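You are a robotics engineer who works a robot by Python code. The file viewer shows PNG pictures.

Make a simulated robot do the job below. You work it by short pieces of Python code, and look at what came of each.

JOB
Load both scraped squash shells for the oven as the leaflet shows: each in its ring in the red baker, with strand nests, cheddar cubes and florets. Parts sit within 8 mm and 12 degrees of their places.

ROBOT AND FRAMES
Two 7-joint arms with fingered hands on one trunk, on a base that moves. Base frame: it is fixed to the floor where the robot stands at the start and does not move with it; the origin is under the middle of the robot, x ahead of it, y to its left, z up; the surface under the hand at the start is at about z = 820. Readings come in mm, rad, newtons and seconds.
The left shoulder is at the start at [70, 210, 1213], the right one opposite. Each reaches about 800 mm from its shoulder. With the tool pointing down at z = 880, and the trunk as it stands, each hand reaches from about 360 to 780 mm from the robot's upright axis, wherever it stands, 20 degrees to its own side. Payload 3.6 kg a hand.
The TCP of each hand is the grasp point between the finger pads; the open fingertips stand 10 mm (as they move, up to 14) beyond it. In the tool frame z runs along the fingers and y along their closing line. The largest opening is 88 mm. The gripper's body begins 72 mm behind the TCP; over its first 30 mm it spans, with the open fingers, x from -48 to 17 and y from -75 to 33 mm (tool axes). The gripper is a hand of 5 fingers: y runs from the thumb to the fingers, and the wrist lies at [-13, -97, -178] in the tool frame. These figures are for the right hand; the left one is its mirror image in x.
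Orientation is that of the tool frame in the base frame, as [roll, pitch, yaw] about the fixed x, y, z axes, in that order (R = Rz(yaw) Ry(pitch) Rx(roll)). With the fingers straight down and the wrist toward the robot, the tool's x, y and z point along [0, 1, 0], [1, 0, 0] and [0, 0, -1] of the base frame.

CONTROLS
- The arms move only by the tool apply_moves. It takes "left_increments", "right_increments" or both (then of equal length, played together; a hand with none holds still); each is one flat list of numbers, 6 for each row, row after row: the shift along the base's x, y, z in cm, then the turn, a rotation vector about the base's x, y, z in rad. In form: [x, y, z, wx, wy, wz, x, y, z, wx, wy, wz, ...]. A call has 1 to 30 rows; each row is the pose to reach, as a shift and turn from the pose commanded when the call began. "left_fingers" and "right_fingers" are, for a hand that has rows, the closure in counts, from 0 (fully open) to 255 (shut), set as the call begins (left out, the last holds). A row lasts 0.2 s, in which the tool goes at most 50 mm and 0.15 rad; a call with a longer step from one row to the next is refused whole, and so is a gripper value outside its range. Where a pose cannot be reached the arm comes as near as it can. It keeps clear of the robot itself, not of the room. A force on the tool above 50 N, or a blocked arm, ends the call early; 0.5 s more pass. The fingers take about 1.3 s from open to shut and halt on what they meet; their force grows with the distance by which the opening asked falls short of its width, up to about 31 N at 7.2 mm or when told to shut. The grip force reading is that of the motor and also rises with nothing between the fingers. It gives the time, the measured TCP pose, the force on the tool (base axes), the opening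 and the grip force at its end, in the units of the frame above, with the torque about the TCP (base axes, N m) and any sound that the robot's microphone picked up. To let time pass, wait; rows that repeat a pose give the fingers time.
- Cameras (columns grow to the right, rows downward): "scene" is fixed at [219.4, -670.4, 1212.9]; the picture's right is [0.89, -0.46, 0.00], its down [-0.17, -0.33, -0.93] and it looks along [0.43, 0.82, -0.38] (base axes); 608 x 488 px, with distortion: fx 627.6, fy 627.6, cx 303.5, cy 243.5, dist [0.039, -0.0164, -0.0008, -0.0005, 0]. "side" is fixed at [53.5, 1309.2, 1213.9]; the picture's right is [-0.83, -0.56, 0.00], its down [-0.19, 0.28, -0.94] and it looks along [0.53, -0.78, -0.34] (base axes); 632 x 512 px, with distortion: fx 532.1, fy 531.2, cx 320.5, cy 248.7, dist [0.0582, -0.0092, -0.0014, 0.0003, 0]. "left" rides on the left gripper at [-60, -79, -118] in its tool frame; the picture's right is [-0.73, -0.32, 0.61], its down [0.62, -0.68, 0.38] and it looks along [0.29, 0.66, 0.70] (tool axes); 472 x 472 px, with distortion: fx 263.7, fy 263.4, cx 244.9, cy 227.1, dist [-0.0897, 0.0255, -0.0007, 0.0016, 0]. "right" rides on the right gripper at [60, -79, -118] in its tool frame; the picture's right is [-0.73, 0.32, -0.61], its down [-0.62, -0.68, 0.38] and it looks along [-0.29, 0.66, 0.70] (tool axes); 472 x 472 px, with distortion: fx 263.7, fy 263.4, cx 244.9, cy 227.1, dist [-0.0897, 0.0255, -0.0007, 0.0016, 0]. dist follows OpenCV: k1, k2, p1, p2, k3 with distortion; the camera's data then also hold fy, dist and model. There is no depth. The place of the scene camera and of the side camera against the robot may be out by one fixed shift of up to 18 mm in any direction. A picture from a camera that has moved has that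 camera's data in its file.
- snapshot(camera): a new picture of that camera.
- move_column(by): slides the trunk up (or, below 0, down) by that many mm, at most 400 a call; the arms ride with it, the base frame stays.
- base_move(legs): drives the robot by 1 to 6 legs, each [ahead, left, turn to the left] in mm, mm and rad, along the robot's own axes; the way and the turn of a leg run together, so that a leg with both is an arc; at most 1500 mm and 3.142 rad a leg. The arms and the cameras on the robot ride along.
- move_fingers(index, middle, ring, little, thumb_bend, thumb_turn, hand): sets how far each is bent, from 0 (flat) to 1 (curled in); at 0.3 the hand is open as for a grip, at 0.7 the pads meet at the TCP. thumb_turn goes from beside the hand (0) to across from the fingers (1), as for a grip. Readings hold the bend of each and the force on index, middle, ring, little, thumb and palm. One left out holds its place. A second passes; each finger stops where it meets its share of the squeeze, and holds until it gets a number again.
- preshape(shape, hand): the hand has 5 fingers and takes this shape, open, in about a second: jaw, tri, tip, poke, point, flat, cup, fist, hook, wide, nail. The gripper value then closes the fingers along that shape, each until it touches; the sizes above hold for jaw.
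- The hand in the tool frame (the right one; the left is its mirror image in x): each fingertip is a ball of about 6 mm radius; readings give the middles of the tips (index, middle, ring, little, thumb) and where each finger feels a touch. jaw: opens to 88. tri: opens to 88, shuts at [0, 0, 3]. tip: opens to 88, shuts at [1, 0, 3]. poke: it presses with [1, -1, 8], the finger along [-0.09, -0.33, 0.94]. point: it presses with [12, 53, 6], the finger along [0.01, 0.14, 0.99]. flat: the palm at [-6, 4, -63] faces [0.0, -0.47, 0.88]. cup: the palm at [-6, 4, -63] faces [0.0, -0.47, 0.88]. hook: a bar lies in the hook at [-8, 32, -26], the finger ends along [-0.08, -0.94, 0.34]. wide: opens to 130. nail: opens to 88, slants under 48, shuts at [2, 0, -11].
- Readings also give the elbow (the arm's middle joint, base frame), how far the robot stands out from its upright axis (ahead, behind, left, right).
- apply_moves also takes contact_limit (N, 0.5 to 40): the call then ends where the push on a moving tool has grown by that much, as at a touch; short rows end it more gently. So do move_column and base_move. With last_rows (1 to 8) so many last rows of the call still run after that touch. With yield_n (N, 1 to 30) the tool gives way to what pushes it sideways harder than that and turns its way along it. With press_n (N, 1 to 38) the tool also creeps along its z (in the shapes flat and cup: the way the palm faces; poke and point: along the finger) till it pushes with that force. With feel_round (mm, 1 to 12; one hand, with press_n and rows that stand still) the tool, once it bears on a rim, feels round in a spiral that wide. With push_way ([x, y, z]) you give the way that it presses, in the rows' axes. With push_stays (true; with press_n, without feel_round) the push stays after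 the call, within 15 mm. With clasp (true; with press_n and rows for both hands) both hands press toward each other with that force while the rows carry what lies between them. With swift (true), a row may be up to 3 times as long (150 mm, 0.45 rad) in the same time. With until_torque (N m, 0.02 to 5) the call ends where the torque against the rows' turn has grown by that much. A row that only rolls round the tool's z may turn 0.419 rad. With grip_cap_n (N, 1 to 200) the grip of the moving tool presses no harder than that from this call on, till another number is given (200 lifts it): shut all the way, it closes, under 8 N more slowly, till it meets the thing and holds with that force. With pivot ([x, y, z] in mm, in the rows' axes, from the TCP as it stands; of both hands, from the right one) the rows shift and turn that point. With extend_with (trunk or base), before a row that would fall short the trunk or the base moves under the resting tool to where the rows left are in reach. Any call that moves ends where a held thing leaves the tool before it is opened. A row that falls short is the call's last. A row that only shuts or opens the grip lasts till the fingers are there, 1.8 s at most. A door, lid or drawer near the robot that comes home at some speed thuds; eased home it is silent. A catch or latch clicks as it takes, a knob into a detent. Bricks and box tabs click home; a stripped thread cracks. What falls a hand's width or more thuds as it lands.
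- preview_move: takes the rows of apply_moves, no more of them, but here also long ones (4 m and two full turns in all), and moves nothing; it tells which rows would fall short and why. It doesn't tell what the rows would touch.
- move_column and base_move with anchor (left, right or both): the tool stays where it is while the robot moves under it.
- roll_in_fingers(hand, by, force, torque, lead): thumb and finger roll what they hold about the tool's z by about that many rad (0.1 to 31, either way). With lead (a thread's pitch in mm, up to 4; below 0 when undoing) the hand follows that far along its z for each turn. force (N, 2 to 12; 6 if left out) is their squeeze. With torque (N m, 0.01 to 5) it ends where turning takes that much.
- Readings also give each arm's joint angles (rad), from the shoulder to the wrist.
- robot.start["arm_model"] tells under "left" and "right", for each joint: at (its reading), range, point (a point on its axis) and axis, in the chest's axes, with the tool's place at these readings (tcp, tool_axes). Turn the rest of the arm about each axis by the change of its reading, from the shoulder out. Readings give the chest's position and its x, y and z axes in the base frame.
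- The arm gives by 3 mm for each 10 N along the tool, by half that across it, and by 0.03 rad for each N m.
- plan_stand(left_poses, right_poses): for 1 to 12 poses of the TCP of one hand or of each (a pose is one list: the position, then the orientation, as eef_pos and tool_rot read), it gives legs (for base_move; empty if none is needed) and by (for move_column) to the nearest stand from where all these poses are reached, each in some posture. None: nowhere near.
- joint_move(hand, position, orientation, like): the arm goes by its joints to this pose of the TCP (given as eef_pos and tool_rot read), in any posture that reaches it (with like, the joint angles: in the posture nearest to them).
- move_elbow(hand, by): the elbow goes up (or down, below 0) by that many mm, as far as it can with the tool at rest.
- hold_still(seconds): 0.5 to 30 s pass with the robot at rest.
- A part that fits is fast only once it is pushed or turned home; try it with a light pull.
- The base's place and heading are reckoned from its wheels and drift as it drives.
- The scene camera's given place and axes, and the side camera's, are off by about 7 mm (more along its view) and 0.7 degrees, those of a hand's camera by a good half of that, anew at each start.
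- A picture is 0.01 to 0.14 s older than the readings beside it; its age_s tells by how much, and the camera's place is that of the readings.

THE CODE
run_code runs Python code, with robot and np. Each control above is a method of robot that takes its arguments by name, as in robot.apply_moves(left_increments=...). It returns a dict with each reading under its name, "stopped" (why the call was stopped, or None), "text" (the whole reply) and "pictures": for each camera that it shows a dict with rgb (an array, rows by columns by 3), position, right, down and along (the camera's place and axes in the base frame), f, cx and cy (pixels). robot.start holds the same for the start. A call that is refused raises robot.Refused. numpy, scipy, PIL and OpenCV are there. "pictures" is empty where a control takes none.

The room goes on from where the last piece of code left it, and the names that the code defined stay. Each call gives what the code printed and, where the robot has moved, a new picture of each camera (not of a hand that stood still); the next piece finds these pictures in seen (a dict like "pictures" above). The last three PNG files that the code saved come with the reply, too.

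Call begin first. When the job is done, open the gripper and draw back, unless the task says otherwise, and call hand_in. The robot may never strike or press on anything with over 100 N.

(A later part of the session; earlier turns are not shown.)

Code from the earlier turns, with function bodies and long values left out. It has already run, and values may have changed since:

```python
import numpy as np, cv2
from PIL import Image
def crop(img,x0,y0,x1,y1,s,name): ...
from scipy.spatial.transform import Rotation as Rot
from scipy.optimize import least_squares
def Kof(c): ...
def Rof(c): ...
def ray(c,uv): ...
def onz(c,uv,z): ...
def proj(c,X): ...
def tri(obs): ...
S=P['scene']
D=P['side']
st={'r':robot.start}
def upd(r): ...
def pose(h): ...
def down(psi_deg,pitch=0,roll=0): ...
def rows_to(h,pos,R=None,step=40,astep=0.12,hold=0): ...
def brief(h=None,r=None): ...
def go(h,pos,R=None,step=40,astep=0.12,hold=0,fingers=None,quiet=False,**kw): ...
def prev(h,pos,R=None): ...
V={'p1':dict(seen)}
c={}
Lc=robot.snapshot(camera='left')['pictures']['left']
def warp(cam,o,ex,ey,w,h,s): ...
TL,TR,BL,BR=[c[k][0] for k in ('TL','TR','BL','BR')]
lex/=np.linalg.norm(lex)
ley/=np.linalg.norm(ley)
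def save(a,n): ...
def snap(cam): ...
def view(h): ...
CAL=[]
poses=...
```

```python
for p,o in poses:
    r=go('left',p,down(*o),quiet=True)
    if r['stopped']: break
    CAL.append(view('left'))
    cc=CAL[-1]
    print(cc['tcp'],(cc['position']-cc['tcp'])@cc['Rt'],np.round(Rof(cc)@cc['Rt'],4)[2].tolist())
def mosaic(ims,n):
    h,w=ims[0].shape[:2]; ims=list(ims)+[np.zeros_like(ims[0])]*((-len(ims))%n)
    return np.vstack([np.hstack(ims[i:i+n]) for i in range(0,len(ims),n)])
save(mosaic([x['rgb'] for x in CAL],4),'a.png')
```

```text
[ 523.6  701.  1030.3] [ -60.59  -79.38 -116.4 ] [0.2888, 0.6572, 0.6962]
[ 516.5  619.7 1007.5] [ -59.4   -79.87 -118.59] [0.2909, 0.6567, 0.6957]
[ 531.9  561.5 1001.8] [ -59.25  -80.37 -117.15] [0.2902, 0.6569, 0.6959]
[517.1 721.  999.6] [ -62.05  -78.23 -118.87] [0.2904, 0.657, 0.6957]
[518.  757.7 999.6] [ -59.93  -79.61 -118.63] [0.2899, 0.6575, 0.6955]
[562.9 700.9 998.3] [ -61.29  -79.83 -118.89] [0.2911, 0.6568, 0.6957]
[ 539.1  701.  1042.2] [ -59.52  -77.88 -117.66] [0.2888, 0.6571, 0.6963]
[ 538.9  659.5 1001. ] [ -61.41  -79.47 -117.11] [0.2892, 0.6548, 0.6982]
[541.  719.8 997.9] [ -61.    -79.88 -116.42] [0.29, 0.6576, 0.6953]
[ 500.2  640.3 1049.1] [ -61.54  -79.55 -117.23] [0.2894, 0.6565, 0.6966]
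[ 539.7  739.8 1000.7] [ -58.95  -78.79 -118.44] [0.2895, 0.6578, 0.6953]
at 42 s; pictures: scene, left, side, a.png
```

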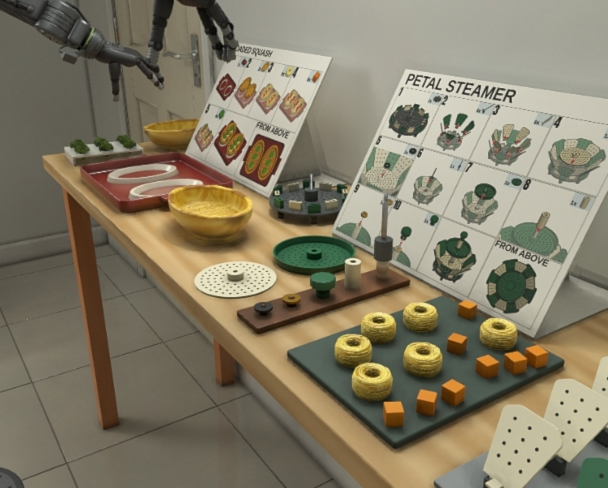

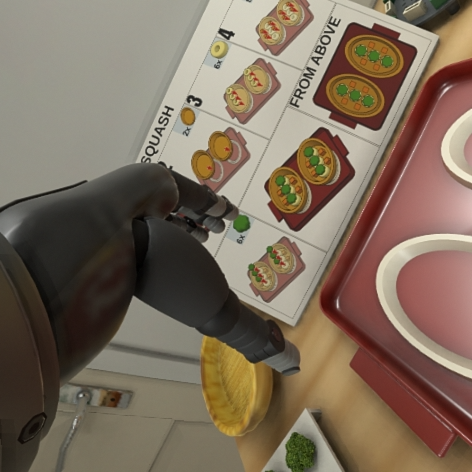

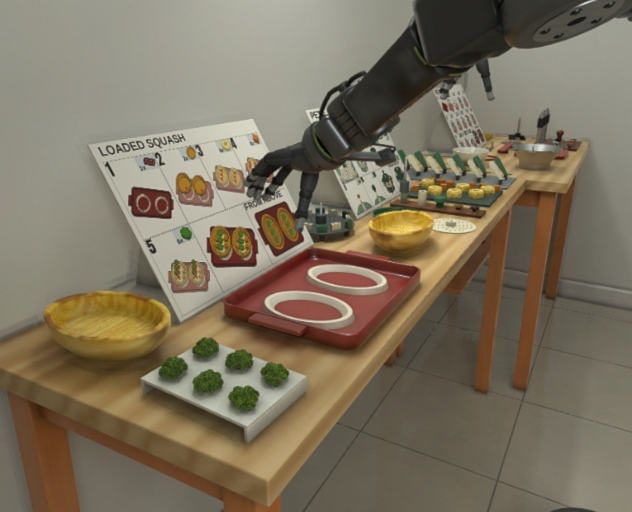

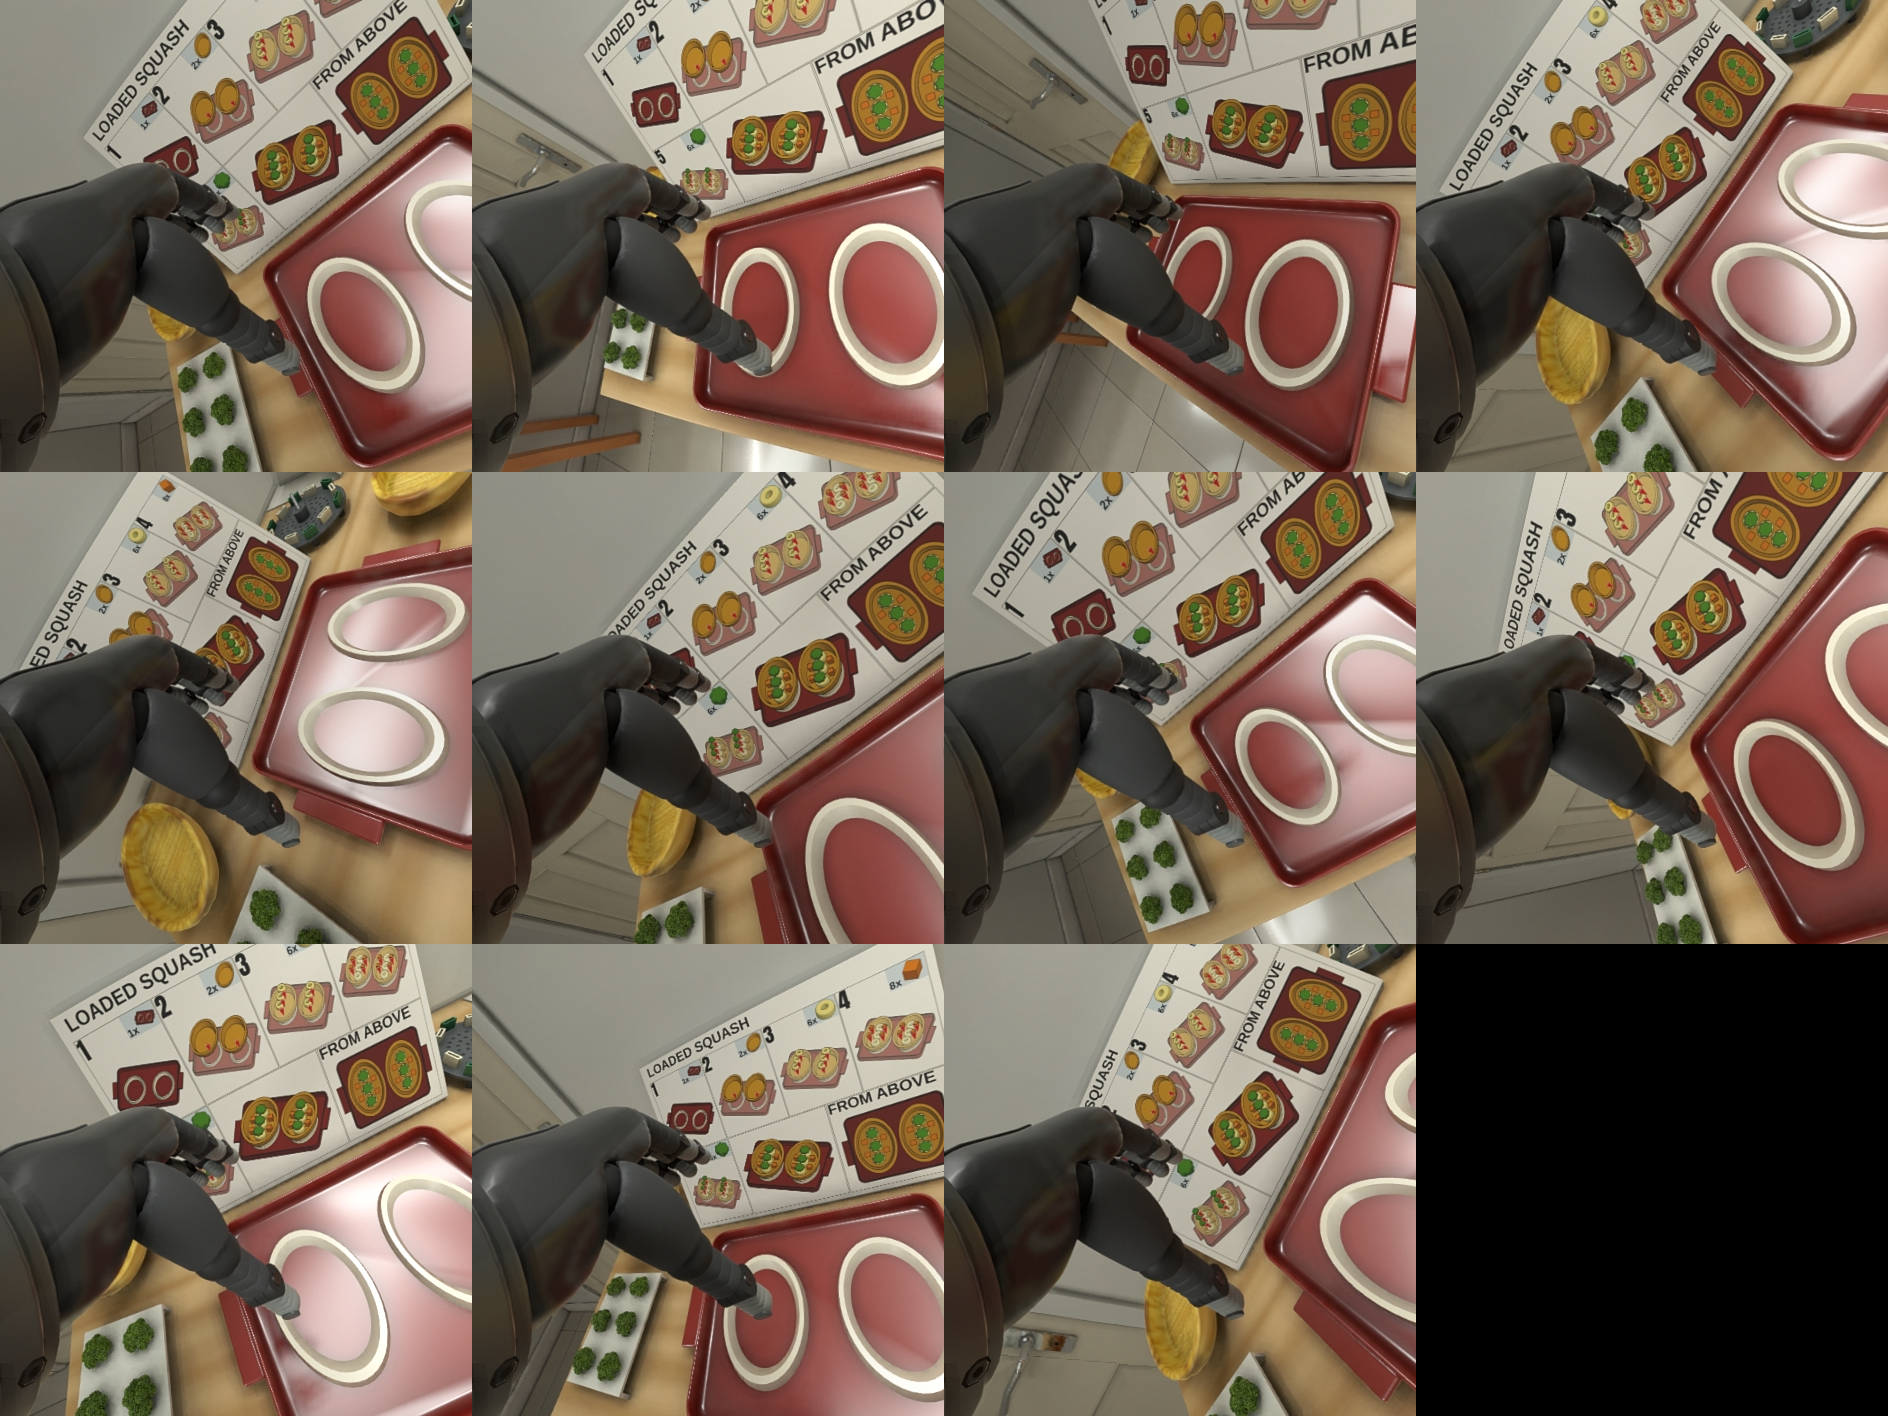

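```python
hm=np.zeros((472,472),np.uint8)
cv2.fillPoly(hm,[np.array([(0,195),(90,170),(165,153),(245,195),(245,235),(228,265),(240,290),(290,320),(310,365),(290,385),(200,340),(135,305),(100,360),(65,400),(40,472),(0,472)])],255)
sift=cv2.SIFT_create(contrastThreshold=0.02)
sc=2.0
def leaf_feats(cam,mask=hm):
    w=warp(cam,TL,lex,ley,420,297,sc)
    cm=dict(cam); cm['rgb']=255-mask
    m=warp(cm,TL,lex,ley,420,297,sc); m=cv2.erode((m>200).astype('u1'),np.ones((15,15)))
    kp,de=sift.detectAndCompute(cv2.cvtColor(w,cv2.COLOR_RGB2GRAY),m)
    xy=(np.array([k.pt for k in kp])+.5)/sc
    uv=proj(cam,TL+xy[:,:1]*lex+xy[:,1:]*ley)
    return xy,uv,de
views=CAL+[V['leaf1'],V['leaf2'],V['leaf3'],V['leaf4'],V['p1']['left']]
FE=[leaf_feats(v) for v in views]
bf=cv2.BFMatcher(); M=[]
for i in range(len(views)):
    for j in range(i+1,len(views)):
        mm=bf.knnMatch(FE[i][2],FE[j][2],k=2)
        g=[(a.queryIdx,a.trainIdx) for a,b in mm if a.distance<0.7*b.distance and np.linalg.norm(FE[i][0][a.queryIdx]-FE[j][0][a.trainIdx])<22]
        if len(g)<12: continue
        g=np.array(g)
        H,inl=cv2.findHomography(FE[i][0][g[:,0]],FE[j][0][g[:,1]],cv2.RANSAC,0.6)
        g=g[inl.ravel()>0]
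        if len(g)>=10: M.append((i,j,FE[i][1][g[:,0]],FE[j][1][g[:,1]]))
print(len(M),sum(len(m[2]) for m in M))
def corr(cam,x):
    R=Rof(cam); c2=dict(cam)
    c2['position']=np.array(cam['position'])+x[:3]@R
    R2=Rot.from_rotvec(x[3:6]).as_matrix()@R
    c2['right'],c2['down'],c2['along']=R2; return c2
ln0=np.cross(lex,ley)
def onplane(cam,uv,p0,n):
    d=ray(cam,uv); p=cam['position']; return p+d*(((p0-p)@n)/(d@n))[:,None]
def res(x,free=False):
    cs=[corr(v,x[:6]) for v in views]
    out=[]
    if free:
        e=x[9:].reshape(-1,6); cs=[corr(v,k) for v,k in zip(cs,e)]; out.append((e/np.array([.5,.5,.5,.002,.002,.002])).ravel()*2)
    n=ln0+x[6]*lex+x[7]*ley; n/=np.linalg.norm(n); p0=(TL+BR)/2+x[8]*ln0
    for i,j,a,b in M:
        out.append((proj(cs[j],onplane(cs[i],a[:40],p0,n))-b[:40]).ravel())
    return np.concatenate(out)
x0=np.zeros(9); print('before',np.sqrt(np.mean(res(x0)**2)))
s=least_squares(res,x0,x_scale=[1,1,1,.003,.003,.003,.003,.003,1],loss='soft_l1',f_scale=0.5)
print(np.round(s.x,4).tolist(),np.sqrt(np.mean(s.fun**2)))
s2=least_squares(res,np.r_[s.x,np.zeros(6*len(views))],args=(True,),x_scale=[1,1,1,.003,.003,.003,.003,.003,1]+[1,1,1,.003,.003,.003]*len(views),max_nfev=8)
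print(np.round(s2.x[:9],4).tolist(),np.sqrt(np.mean(s2.fun**2)))
print(s2.x[9:].reshape(-1,6)*[1,1,1,1000,1000,1000])
```

```text
119 22377
before 2.6051820116738433
[0.1951, 2.2491, -0.9621, 0.0006, -0.0085, -0.008, 0.0027, 0.0121, 6.2888] 0.9506145398960584
[1.9931, 4.1204, 0.8328, -0.0008, -0.0057, -0.0075, -0.0003, 0.0179, 7.4528] 0.22464567509790803
[[-0.39  0.08 -0.13 -0.08  1.93  0.75]
 [-0.   -0.19  0.25 -0.09 -0.95  0.45]
 [-0.03  0.02 -0.11 -0.49 -0.15 -0.22]
 [ 0.12  0.4  -0.    1.76 -0.58  0.78]
 [ 0.03 -0.17  0.51  0.53 -0.86 -0.73]
 [-0.14  0.51  0.53  3.17  0.2  -0.82]
 [ 0.5   0.13 -0.64 -0.71 -1.07 -1.11]
 [-0.43 -0.27  0.14 -1.05  1.33  1.02]
 [-0.51 -0.41  0.38 -0.7   2.39  0.31]
 [-0.22  0.04  0.19  0.5   1.18  0.64]
 [ 0.37 -0.14 -0.22 -1.09 -1.73 -0.24]
 [-0.09 -0.05  0.12  0.22 -0.4   0.52]
 [ 0.87 -0.68 -0.85 -1.65 -1.06 -1.14]
 [-0.04  0.62  0.45  1.03  0.36 -0.73]
 [-0.17  0.16 -0.33 -0.02  1.12  0.98]
 [ 0.14 -0.04 -0.28 -1.34 -1.72 -0.45]]
at 42 s; pictures: none, as the robot has not moved
```

```python
XC={'left':s2.x[:6].copy(),'right':np.zeros(6)}
go('left',(480,800,1000),down(6),quiet=True)
SH=[]
def tipsimg(cam,tips,x):
    c2=corr(cam,x); im=cv2.resize(cam['rgb'],None,fx=4,fy=4,interpolation=cv2.INTER_CUBIC)
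    # nominal mount
    Rc=Rof(cam); Rt=Rc.T@RCT; tcp=cam['position']-Rt@PCT
    for t in tips:
        X=tcp+Rt@np.array(t); uv=proj(c2,X); d=np.linalg.norm(X-c2['position'])
        cv2.circle(im,tuple(int(round(a)) for a in (uv+.5)*4-.5),int(6/d*264*4*1.03),(0,255,0),1)
    return im
RCT=Rot.from_matrix([Rof(v)@v['Rt'] for v in CAL]).mean().as_matrix()
PCT=np.mean([(v['position']-v['tcp'])@v['Rt'] for v in CAL],0); print(RCT.round(4).tolist(),PCT)
ims=[]
for shp,g in [('jaw',0),('tip',0),('tip',128),('tip',200),('tri',128),('nail',170)]:
    if not SH or SH[-1][0]!=shp: upd(robot.preshape(shape=shp,hand='left'))
    r=upd(robot.apply_moves(left_increments=[0]*6*3,left_fingers=g))
    cam=snap('left'); SH.append((shp,g,cam,r['left_fingertips']))
    print(shp,g,r['left_gripper_width'],r['left_fingertips'],r['left_bend'])
    ims.append(tipsimg(cam,r['left_fingertips'],XC['left'])[700:1560,600:1260])
save(mosaic(ims,3),'a.png')
```

```text
[[-0.7261, -0.3229, 0.6071], [0.6235, -0.6813, 0.3834], [0.2898, 0.6569, 0.696]] [ -60.45  -79.35 -117.76]
jaw 0 87.8 [[-5.3, 49.4, 2.1], [8.6, 50.4, 3.7], [23.4, 49.8, -0.1], [36.3, 48.1, -16.1], [-0.7, -49.8, 1.1]] [0.3, 0.3, 0.3, 0.3, 0.3, 0.97]
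tip 0 87.9 [[-0.4, 48.6, 1.2], [7.2, -2.8, -40.4], [21.1, -5.4, -45.8], [31.2, -7.1, -52.9], [-0.7, -49.8, 1.1]] [0.3, 0.93, 0.95, 0.96, 0.3, 0.97]
tip 128 42.4 [[-0.8, 28.5, 3.3], [6.9, -2.8, -39.6], [21.1, -5.4, -45.8], [31.2, -7.1, -52.9], [-0.5, -29.1, 3.3]] [0.5, 0.93, 0.95, 0.96, 0.51, 1.0]
tip 200 18.6 [[-0.9, 15.1, 3.3], [7.9, -3.5, -39.5], [21.2, -5.9, -46.7], [31.2, -7.1, -52.9], [-0.1, -15.4, 3.3]] [0.62, 0.93, 0.95, 0.96, 0.62, 1.0]
tri 128 43.4 [[-7.4, 28.5, 3.6], [7.6, 28.7, 4.0], [21.2, -5.9, -45.5], [31.2, -7.1, -52.9], [-0.3, -29.2, 2.2]] [0.5, 0.5, 0.95, 0.96, 0.5, 1.0]
nail 170 29.5 [[-1.2, 21.2, -10.5], [6.5, -2.6, -38.5], [21.2, -5.9, -45.5], [29.7, -7.1, -52.1], [-1.2, -22.0, -10.4]] [0.67, 0.93, 0.95, 0.97, 0.5, 1.0]
at 57 s; pictures: scene, left, side, a.png
```

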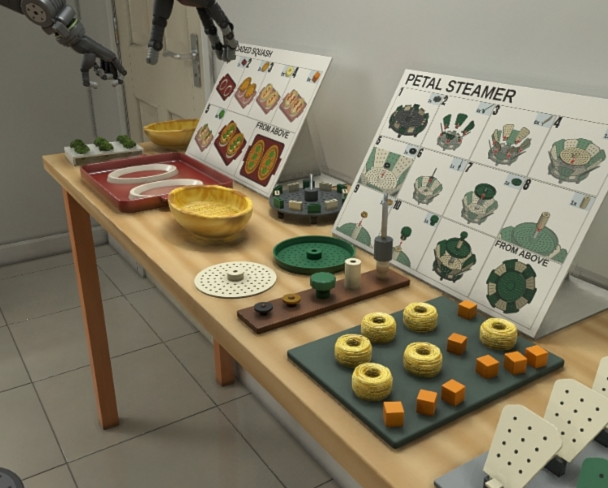

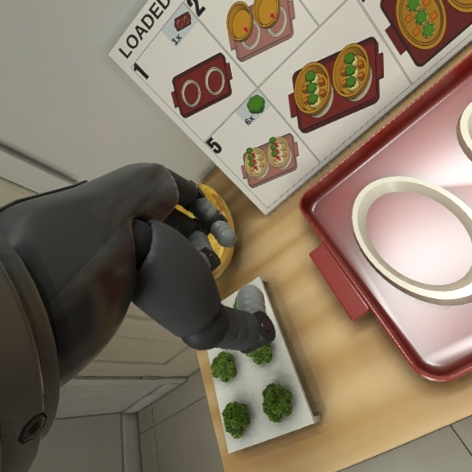

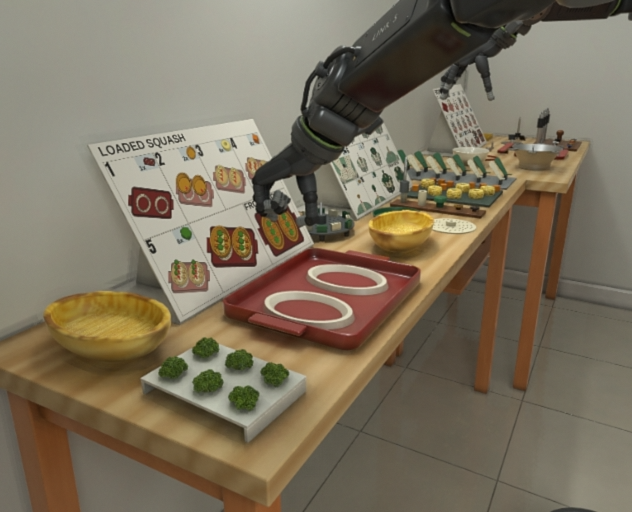

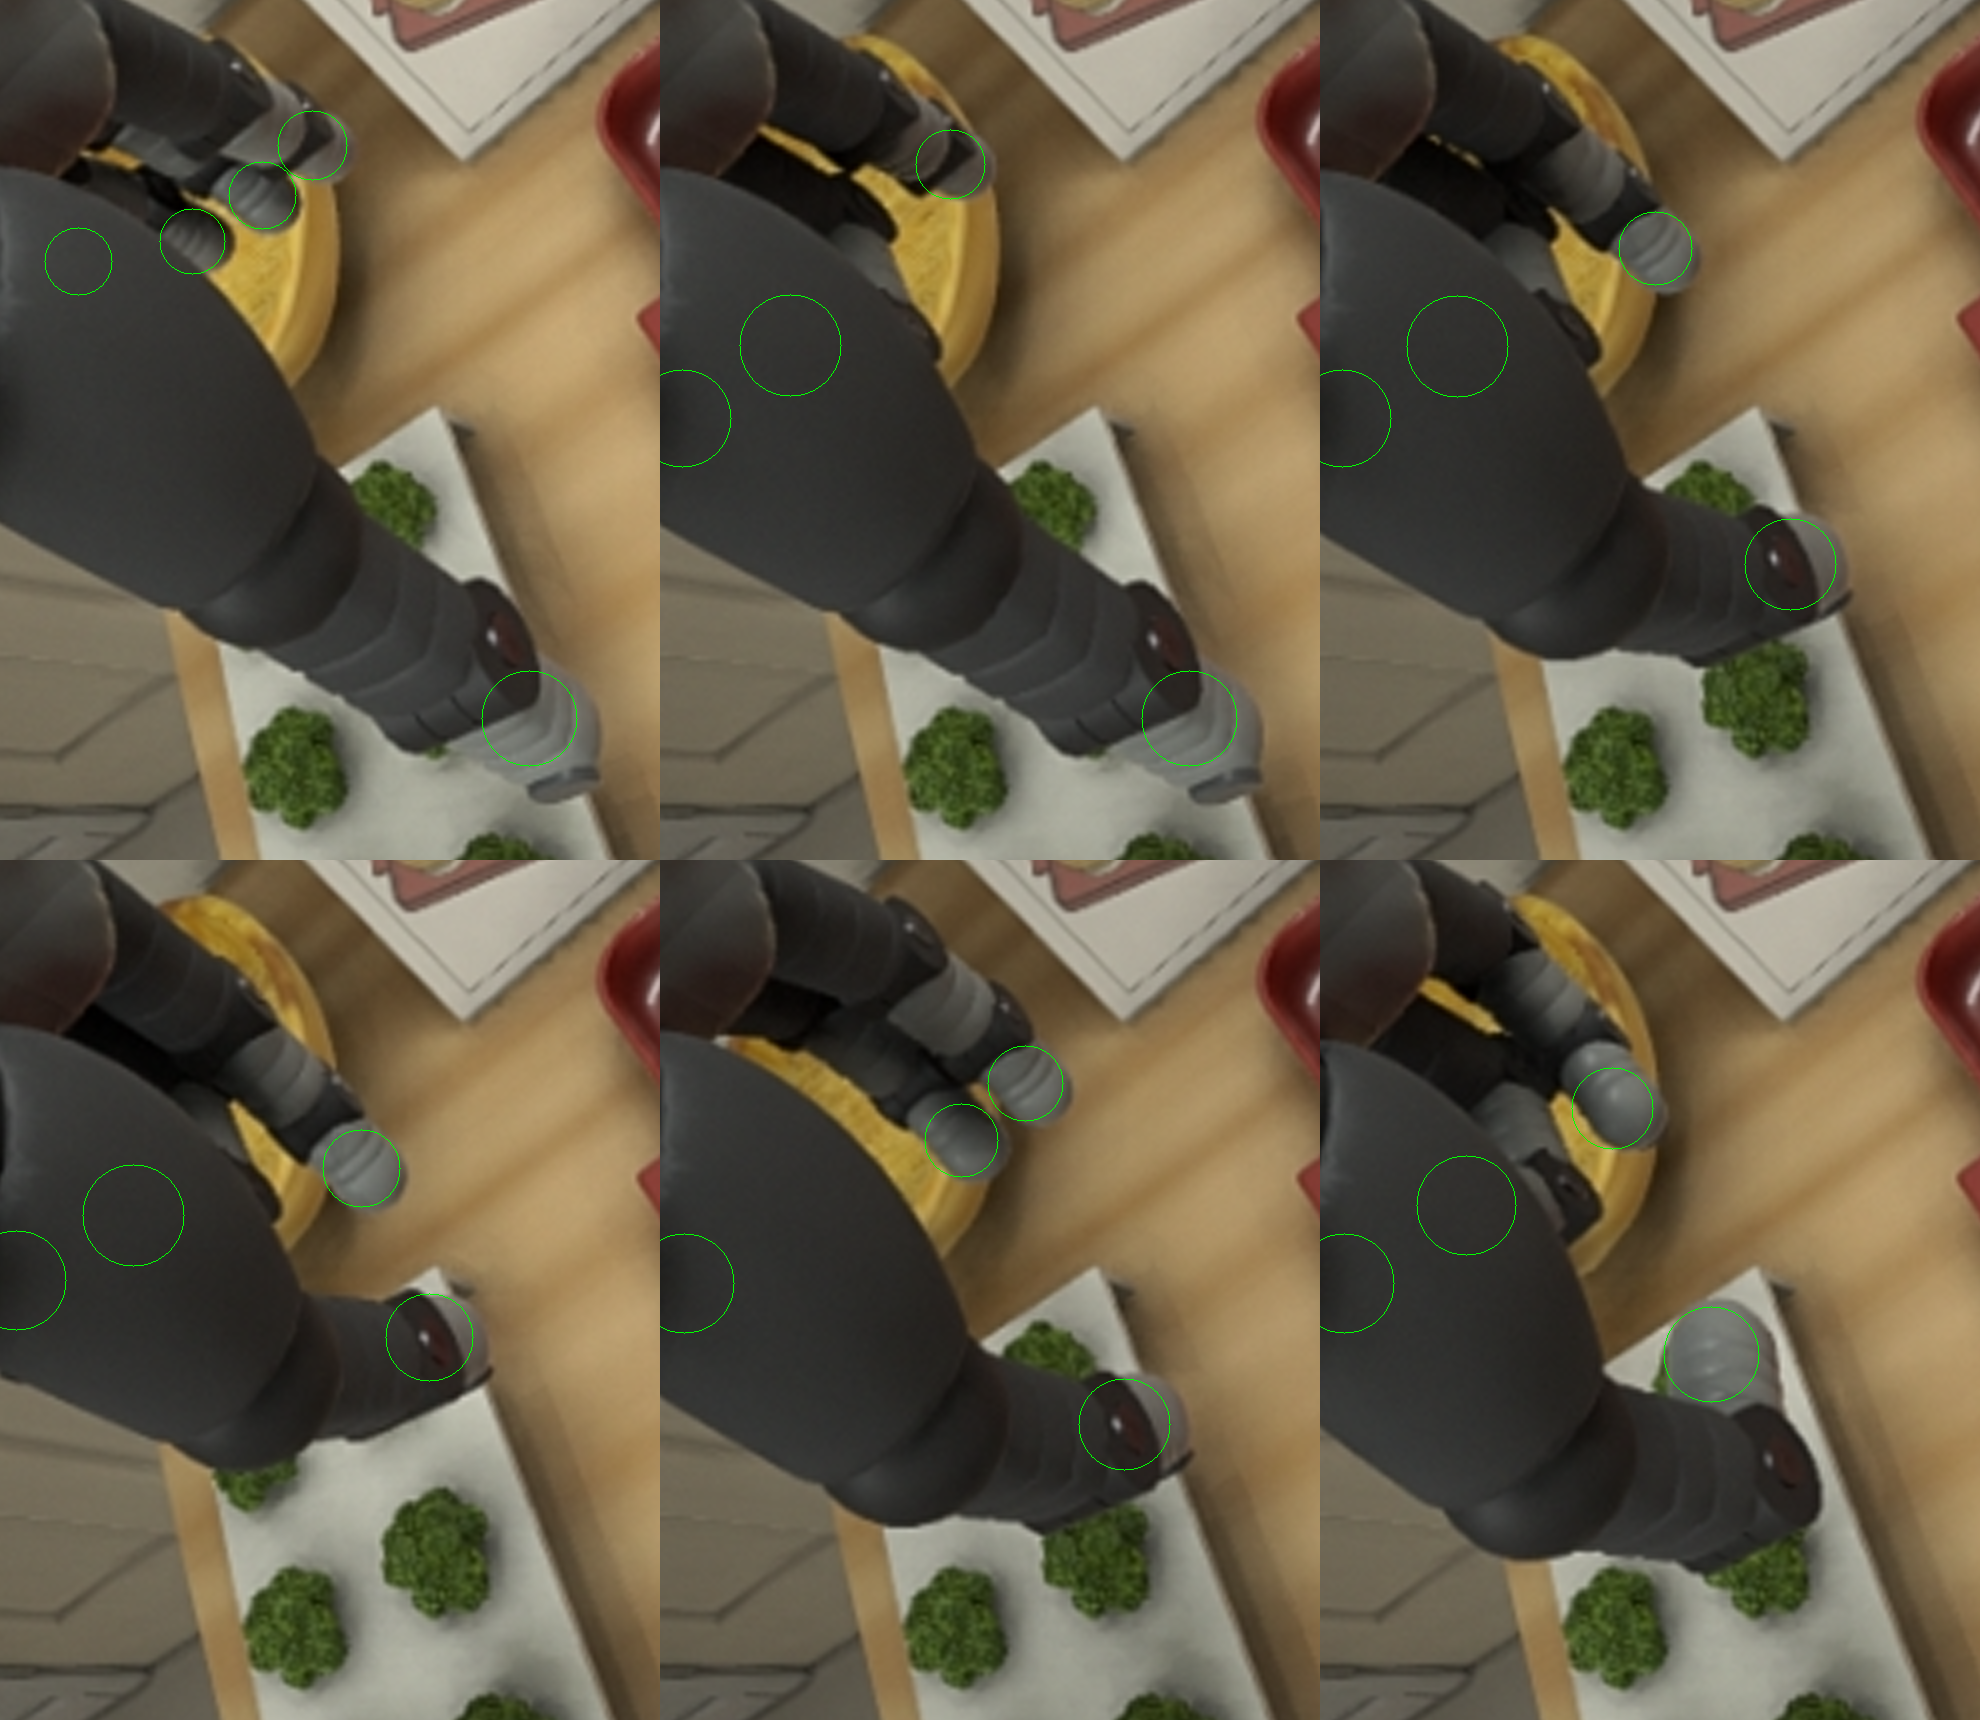

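```python
XC['left'][:2]-=[0.3,0.2]
PCT=np.array([-60.2,-79.2,-117.9])
MOUNT={'left':(RCT,PCT),'right':(np.diag([-1,1,1])@RCT@np.diag([-1,1,1]),PCT*[-1,1,1])}
CMD={}
def upd(r):
    st['r']=r; return r
def meas(h):
    r=st['r']; return np.array(r[h+'_eef_pos'],float),Rot.from_euler('xyz',r[h+'_tool_rot']).as_matrix()
def pose(h):
    return CMD[h] if h in CMD else meas(h)
def fix(cam,h):
    Rm,Pm=MOUNT[h]; Rt=Rof(cam).T@Rm; tcp=cam['position']-Rt@Pm
    c2=corr(cam,XC[h]); c2['tcp']=tcp; c2['Rt']=Rt; c2['hand']=h; return c2
def view(h,setcmd=True):
    c2=fix(snap(h),h)
    if setcmd: CMD[h]=(c2['tcp'].copy(),c2['Rt'].copy())
    return c2
def go(h,pos,R=None,step=40,astep=0.12,hold=0,fingers=None,quiet=True,**kw):
    if R is None: R=pose(h)[1]
    pos=np.array(pos,float)
    rows=rows_to(h,pos,R,step,astep,hold)
    if len(rows)>30:
        p0,R0=pose(h); k=rows[min(24,len(rows)-hold-2)]
        r=go(h,p0+k[:3]*10,Rot.from_rotvec(k[3:]).as_matrix()@R0,step*1.01,astep*1.01,0,fingers,True,**kw)
        if r['stopped']: return r
        return go(h,pos,R,step,astep,hold,fingers,quiet,**kw)
    a={h+'_increments':[float(x) for x in rows.ravel()]}
    if fingers is not None: a[h+'_fingers']=int(fingers)
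    r=upd(robot.apply_moves(**a,**kw))
    err=np.linalg.norm(meas(h)[0]-pos); aerr=Rot.from_matrix(meas(h)[1]@R.T).magnitude()
    if r['stopped'] or 'press_n' in kw: CMD.pop(h,None)
    elif err>6 or aerr>0.04:
        CMD.pop(h,None); print('OFF TARGET',round(err,1),round(aerr,3),r['text'].split('\n')[0])
    else: CMD[h]=(pos,R)
    if not quiet or r['stopped']: brief(h)
    return r
def rel(h,d,**kw): return go(h,pose(h)[0]+np.array(d,float),**kw)
def drive(*legs):
    CMD.clear(); r=upd(robot.base_move(legs=[list(map(float,l)) for l in legs])); print('base',r['robot x, y, heading'],r['stopped']); return r
def column(by):
    CMD.clear(); r=upd(robot.move_column(by=float(by))); return r
def ortho(cam,cx,cy,z,w,h,s,ang=0,grid=10):
    # picture: up = +x' (away from robot), left = +y'
    a=np.radians(ang); fx=np.array([np.cos(a),np.sin(a),0]); fy=np.array([-np.sin(a),np.cos(a),0])
    o=np.array([cx,cy,z])+fx*h/2+fy*w/2
    im=warp(cam,o,-fy,-fx,w,h,s).copy()
    if grid:
        ov=im.copy()
        for k in range(-int(w/2//grid),int(w/2//grid)+1):
            u=int(round((w/2-k*grid)*s)); cv2.line(ov,(u,0),(u,im.shape[0]),(0,255,255) if k==0 else (0,0,255),1)
        for k in range(-int(h/2//grid),int(h/2//grid)+1):
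            v=int(round((h/2-k*grid)*s)); cv2.line(ov,(0,v),(im.shape[1],v),(0,255,255) if k==0 else (0,0,255),1)
        im=cv2.addWeighted(im,.7,ov,.3,0)
    return im
CV=[fix(v,'left') for v in CAL]
save(mosaic([ortho(CV[i],510,620,836,380,280,2.4,6,50) for i in (1,2,4,9)],2),'a.png')
```

```text
at 57 s; pictures: a.png
```

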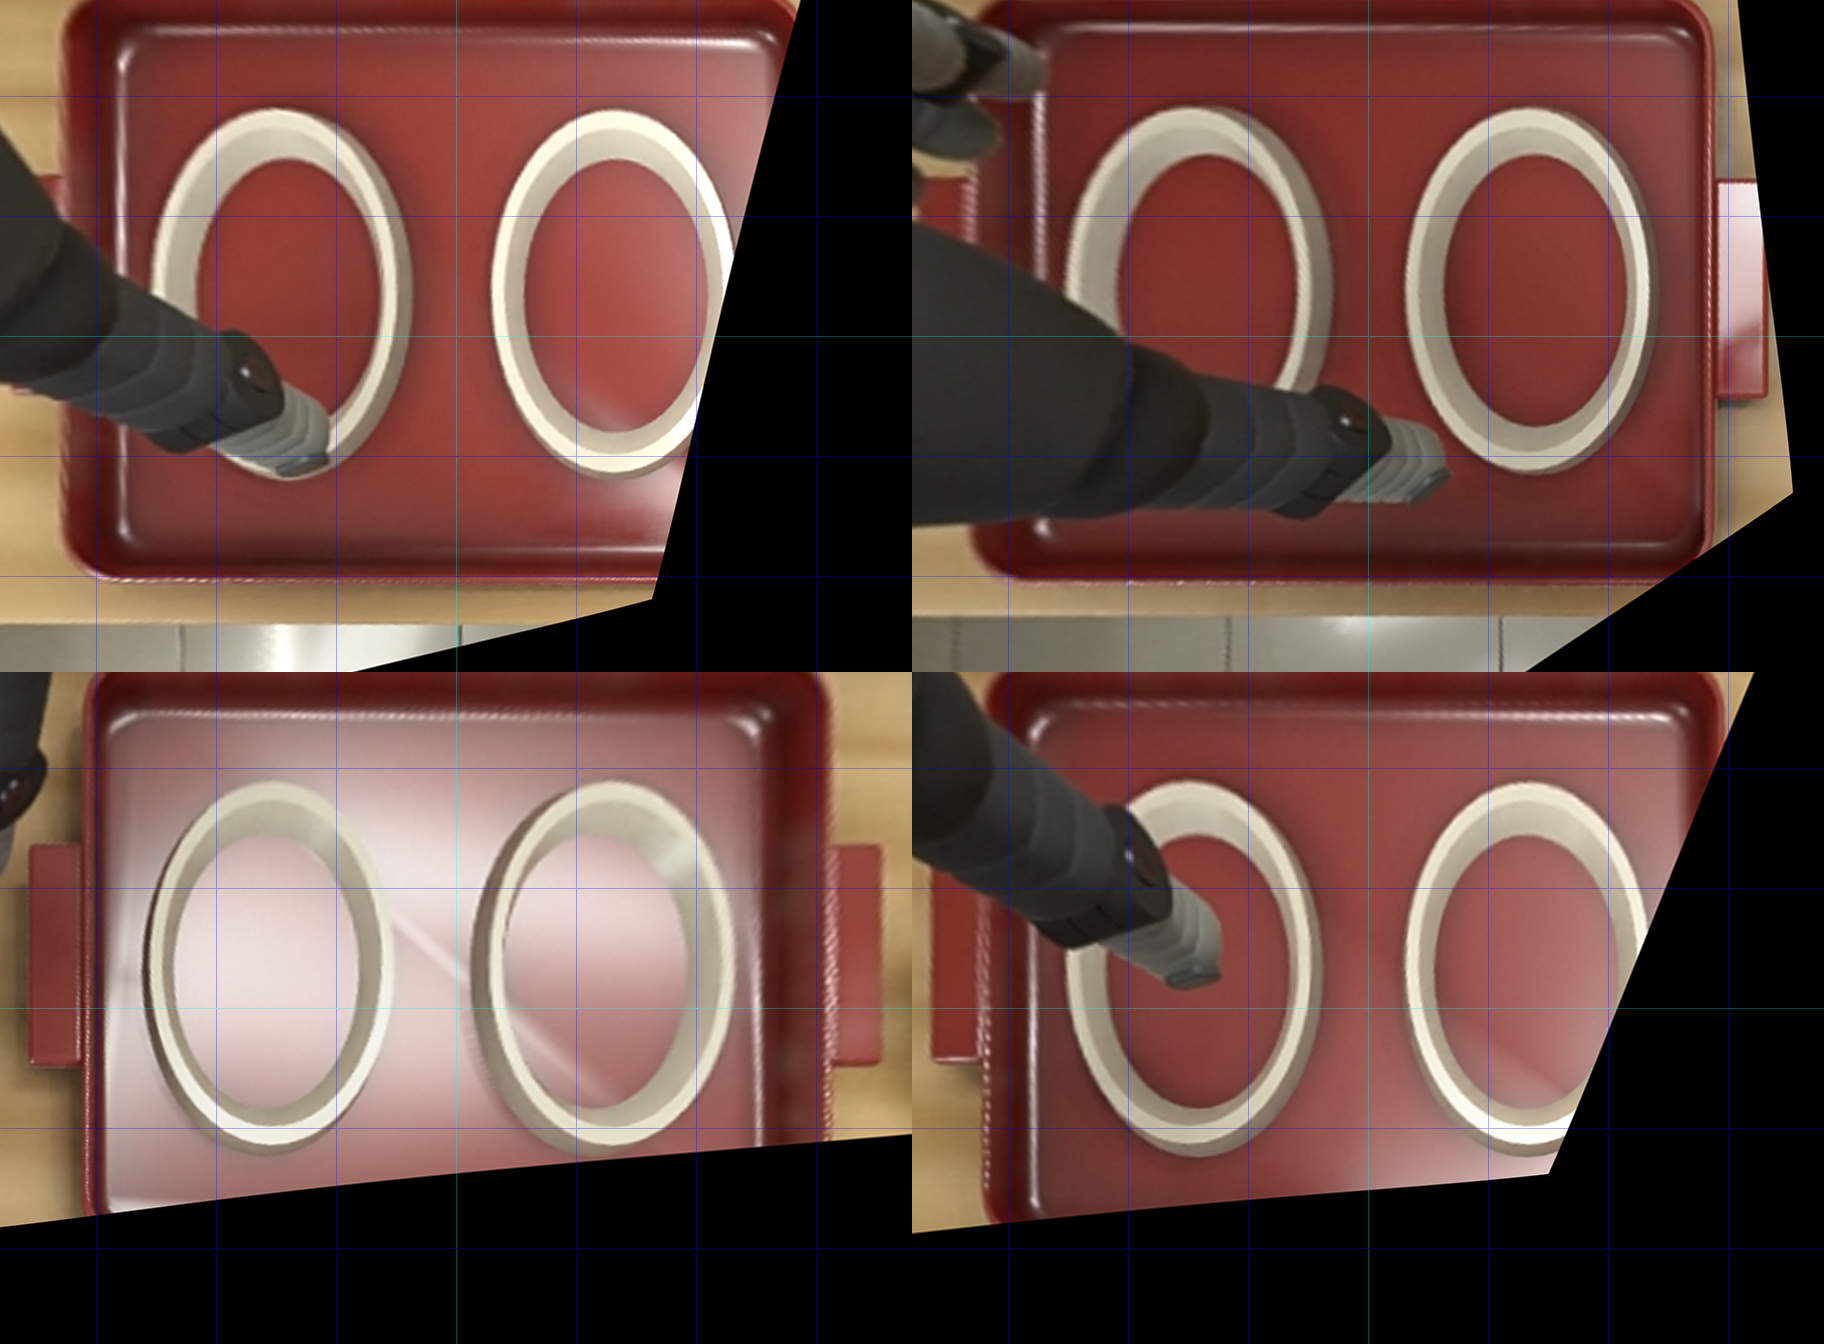

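```python
print('legs',onz(D,(484,390),0),onz(D,(521,388),0),onz(D,(552,296),0),onz(S,(108,427),0),'t2 corner',onz(D,(567,187),820),onz(D,(590,143),820))
print('base in first side pic',onz(D,(541,480),300),onz(D,(575,412),300))
upd(robot.preshape(shape='jaw',hand='left'))
go('right',(330,60,1100),down(6),quiet=False)
go('left',(450,650,1020),down(6))
drive([60,-200,0])
p,R=pose('left');print(p)
go('left',(500,400,1000),down(-10),quiet=False); A1=view('left')
go('left',(560,340,980),down(20),quiet=False); A2=view('left')
go('left',(520,420,960),down(-45),quiet=False); A3=view('left')
save(mosaic([ortho(v,565,265,868,260,220,3,6,50) for v in (A1,A2,A3)],2),'a.png')
save(mosaic([v['rgb'] for v in (A1,A2,A3)],3),'b.png')
```

```text
legs [ 530.17 -505.31    0.  ] [ 418.05 -600.61    0.  ] [  514.53 -1564.94     0.  ] [412.71 963.5    0.  ] t2 corner [ 355.59 -521.51  820.  ] [  458.77 -1548.58   820.  ]
base in first side pic [194.63 213.43 300.  ] [179.53 -98.18 300.  ]
right pos [328.6, 62.0, 1101.4] rot [3.138, 0.002, 1.669] F [-0.1, 0.7, 0.7] w 87.5 gf 0.1 ff [0.0, 0.0, 0.0, 0.0, 0.0, 0.0] q [ 1.68  2.04 -1.78  2.5   1.11 -0.99  0.59]
base [36.4, 214.9, 0.108] None
[ 527.8  459.3 1016.7]
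left pos [498.6, 400.7, 998.2] rot [-3.14, -0.003, 1.399] F [-0.2, 0.0, 0.2] w 87.1 gf 0.1 ff [0.1, 0.0, 0.0, 0.1, 0.0, 0.1] q [ 1.53  0.89 -1.96  2.13  0.64 -0.97  1.33]
left pos [558.7, 339.4, 982.0] rot [3.139, 0.001, 1.922] F [0.2, -0.6, 0.3] w 87.1 gf 0.1 ff [0.0, 0.0, 0.1, 0.0, 0.0, 0.0] q [ 1.5   0.46 -1.94  1.82  0.73 -1.32  1.86]
left pos [521.2, 421.8, 961.3] rot [-3.138, 0.002, 0.781] F [-0.3, 0.2, 0.0] w 87.1 gf 0.0 ff [0.0, 0.1, 0.0, 0.0, 0.1, 0.0] q [ 1.76  0.79 -2.36  1.83  1.29 -0.27  0.31]
at 68 s; pictures: scene, right, left, side, a.png, b.png
```

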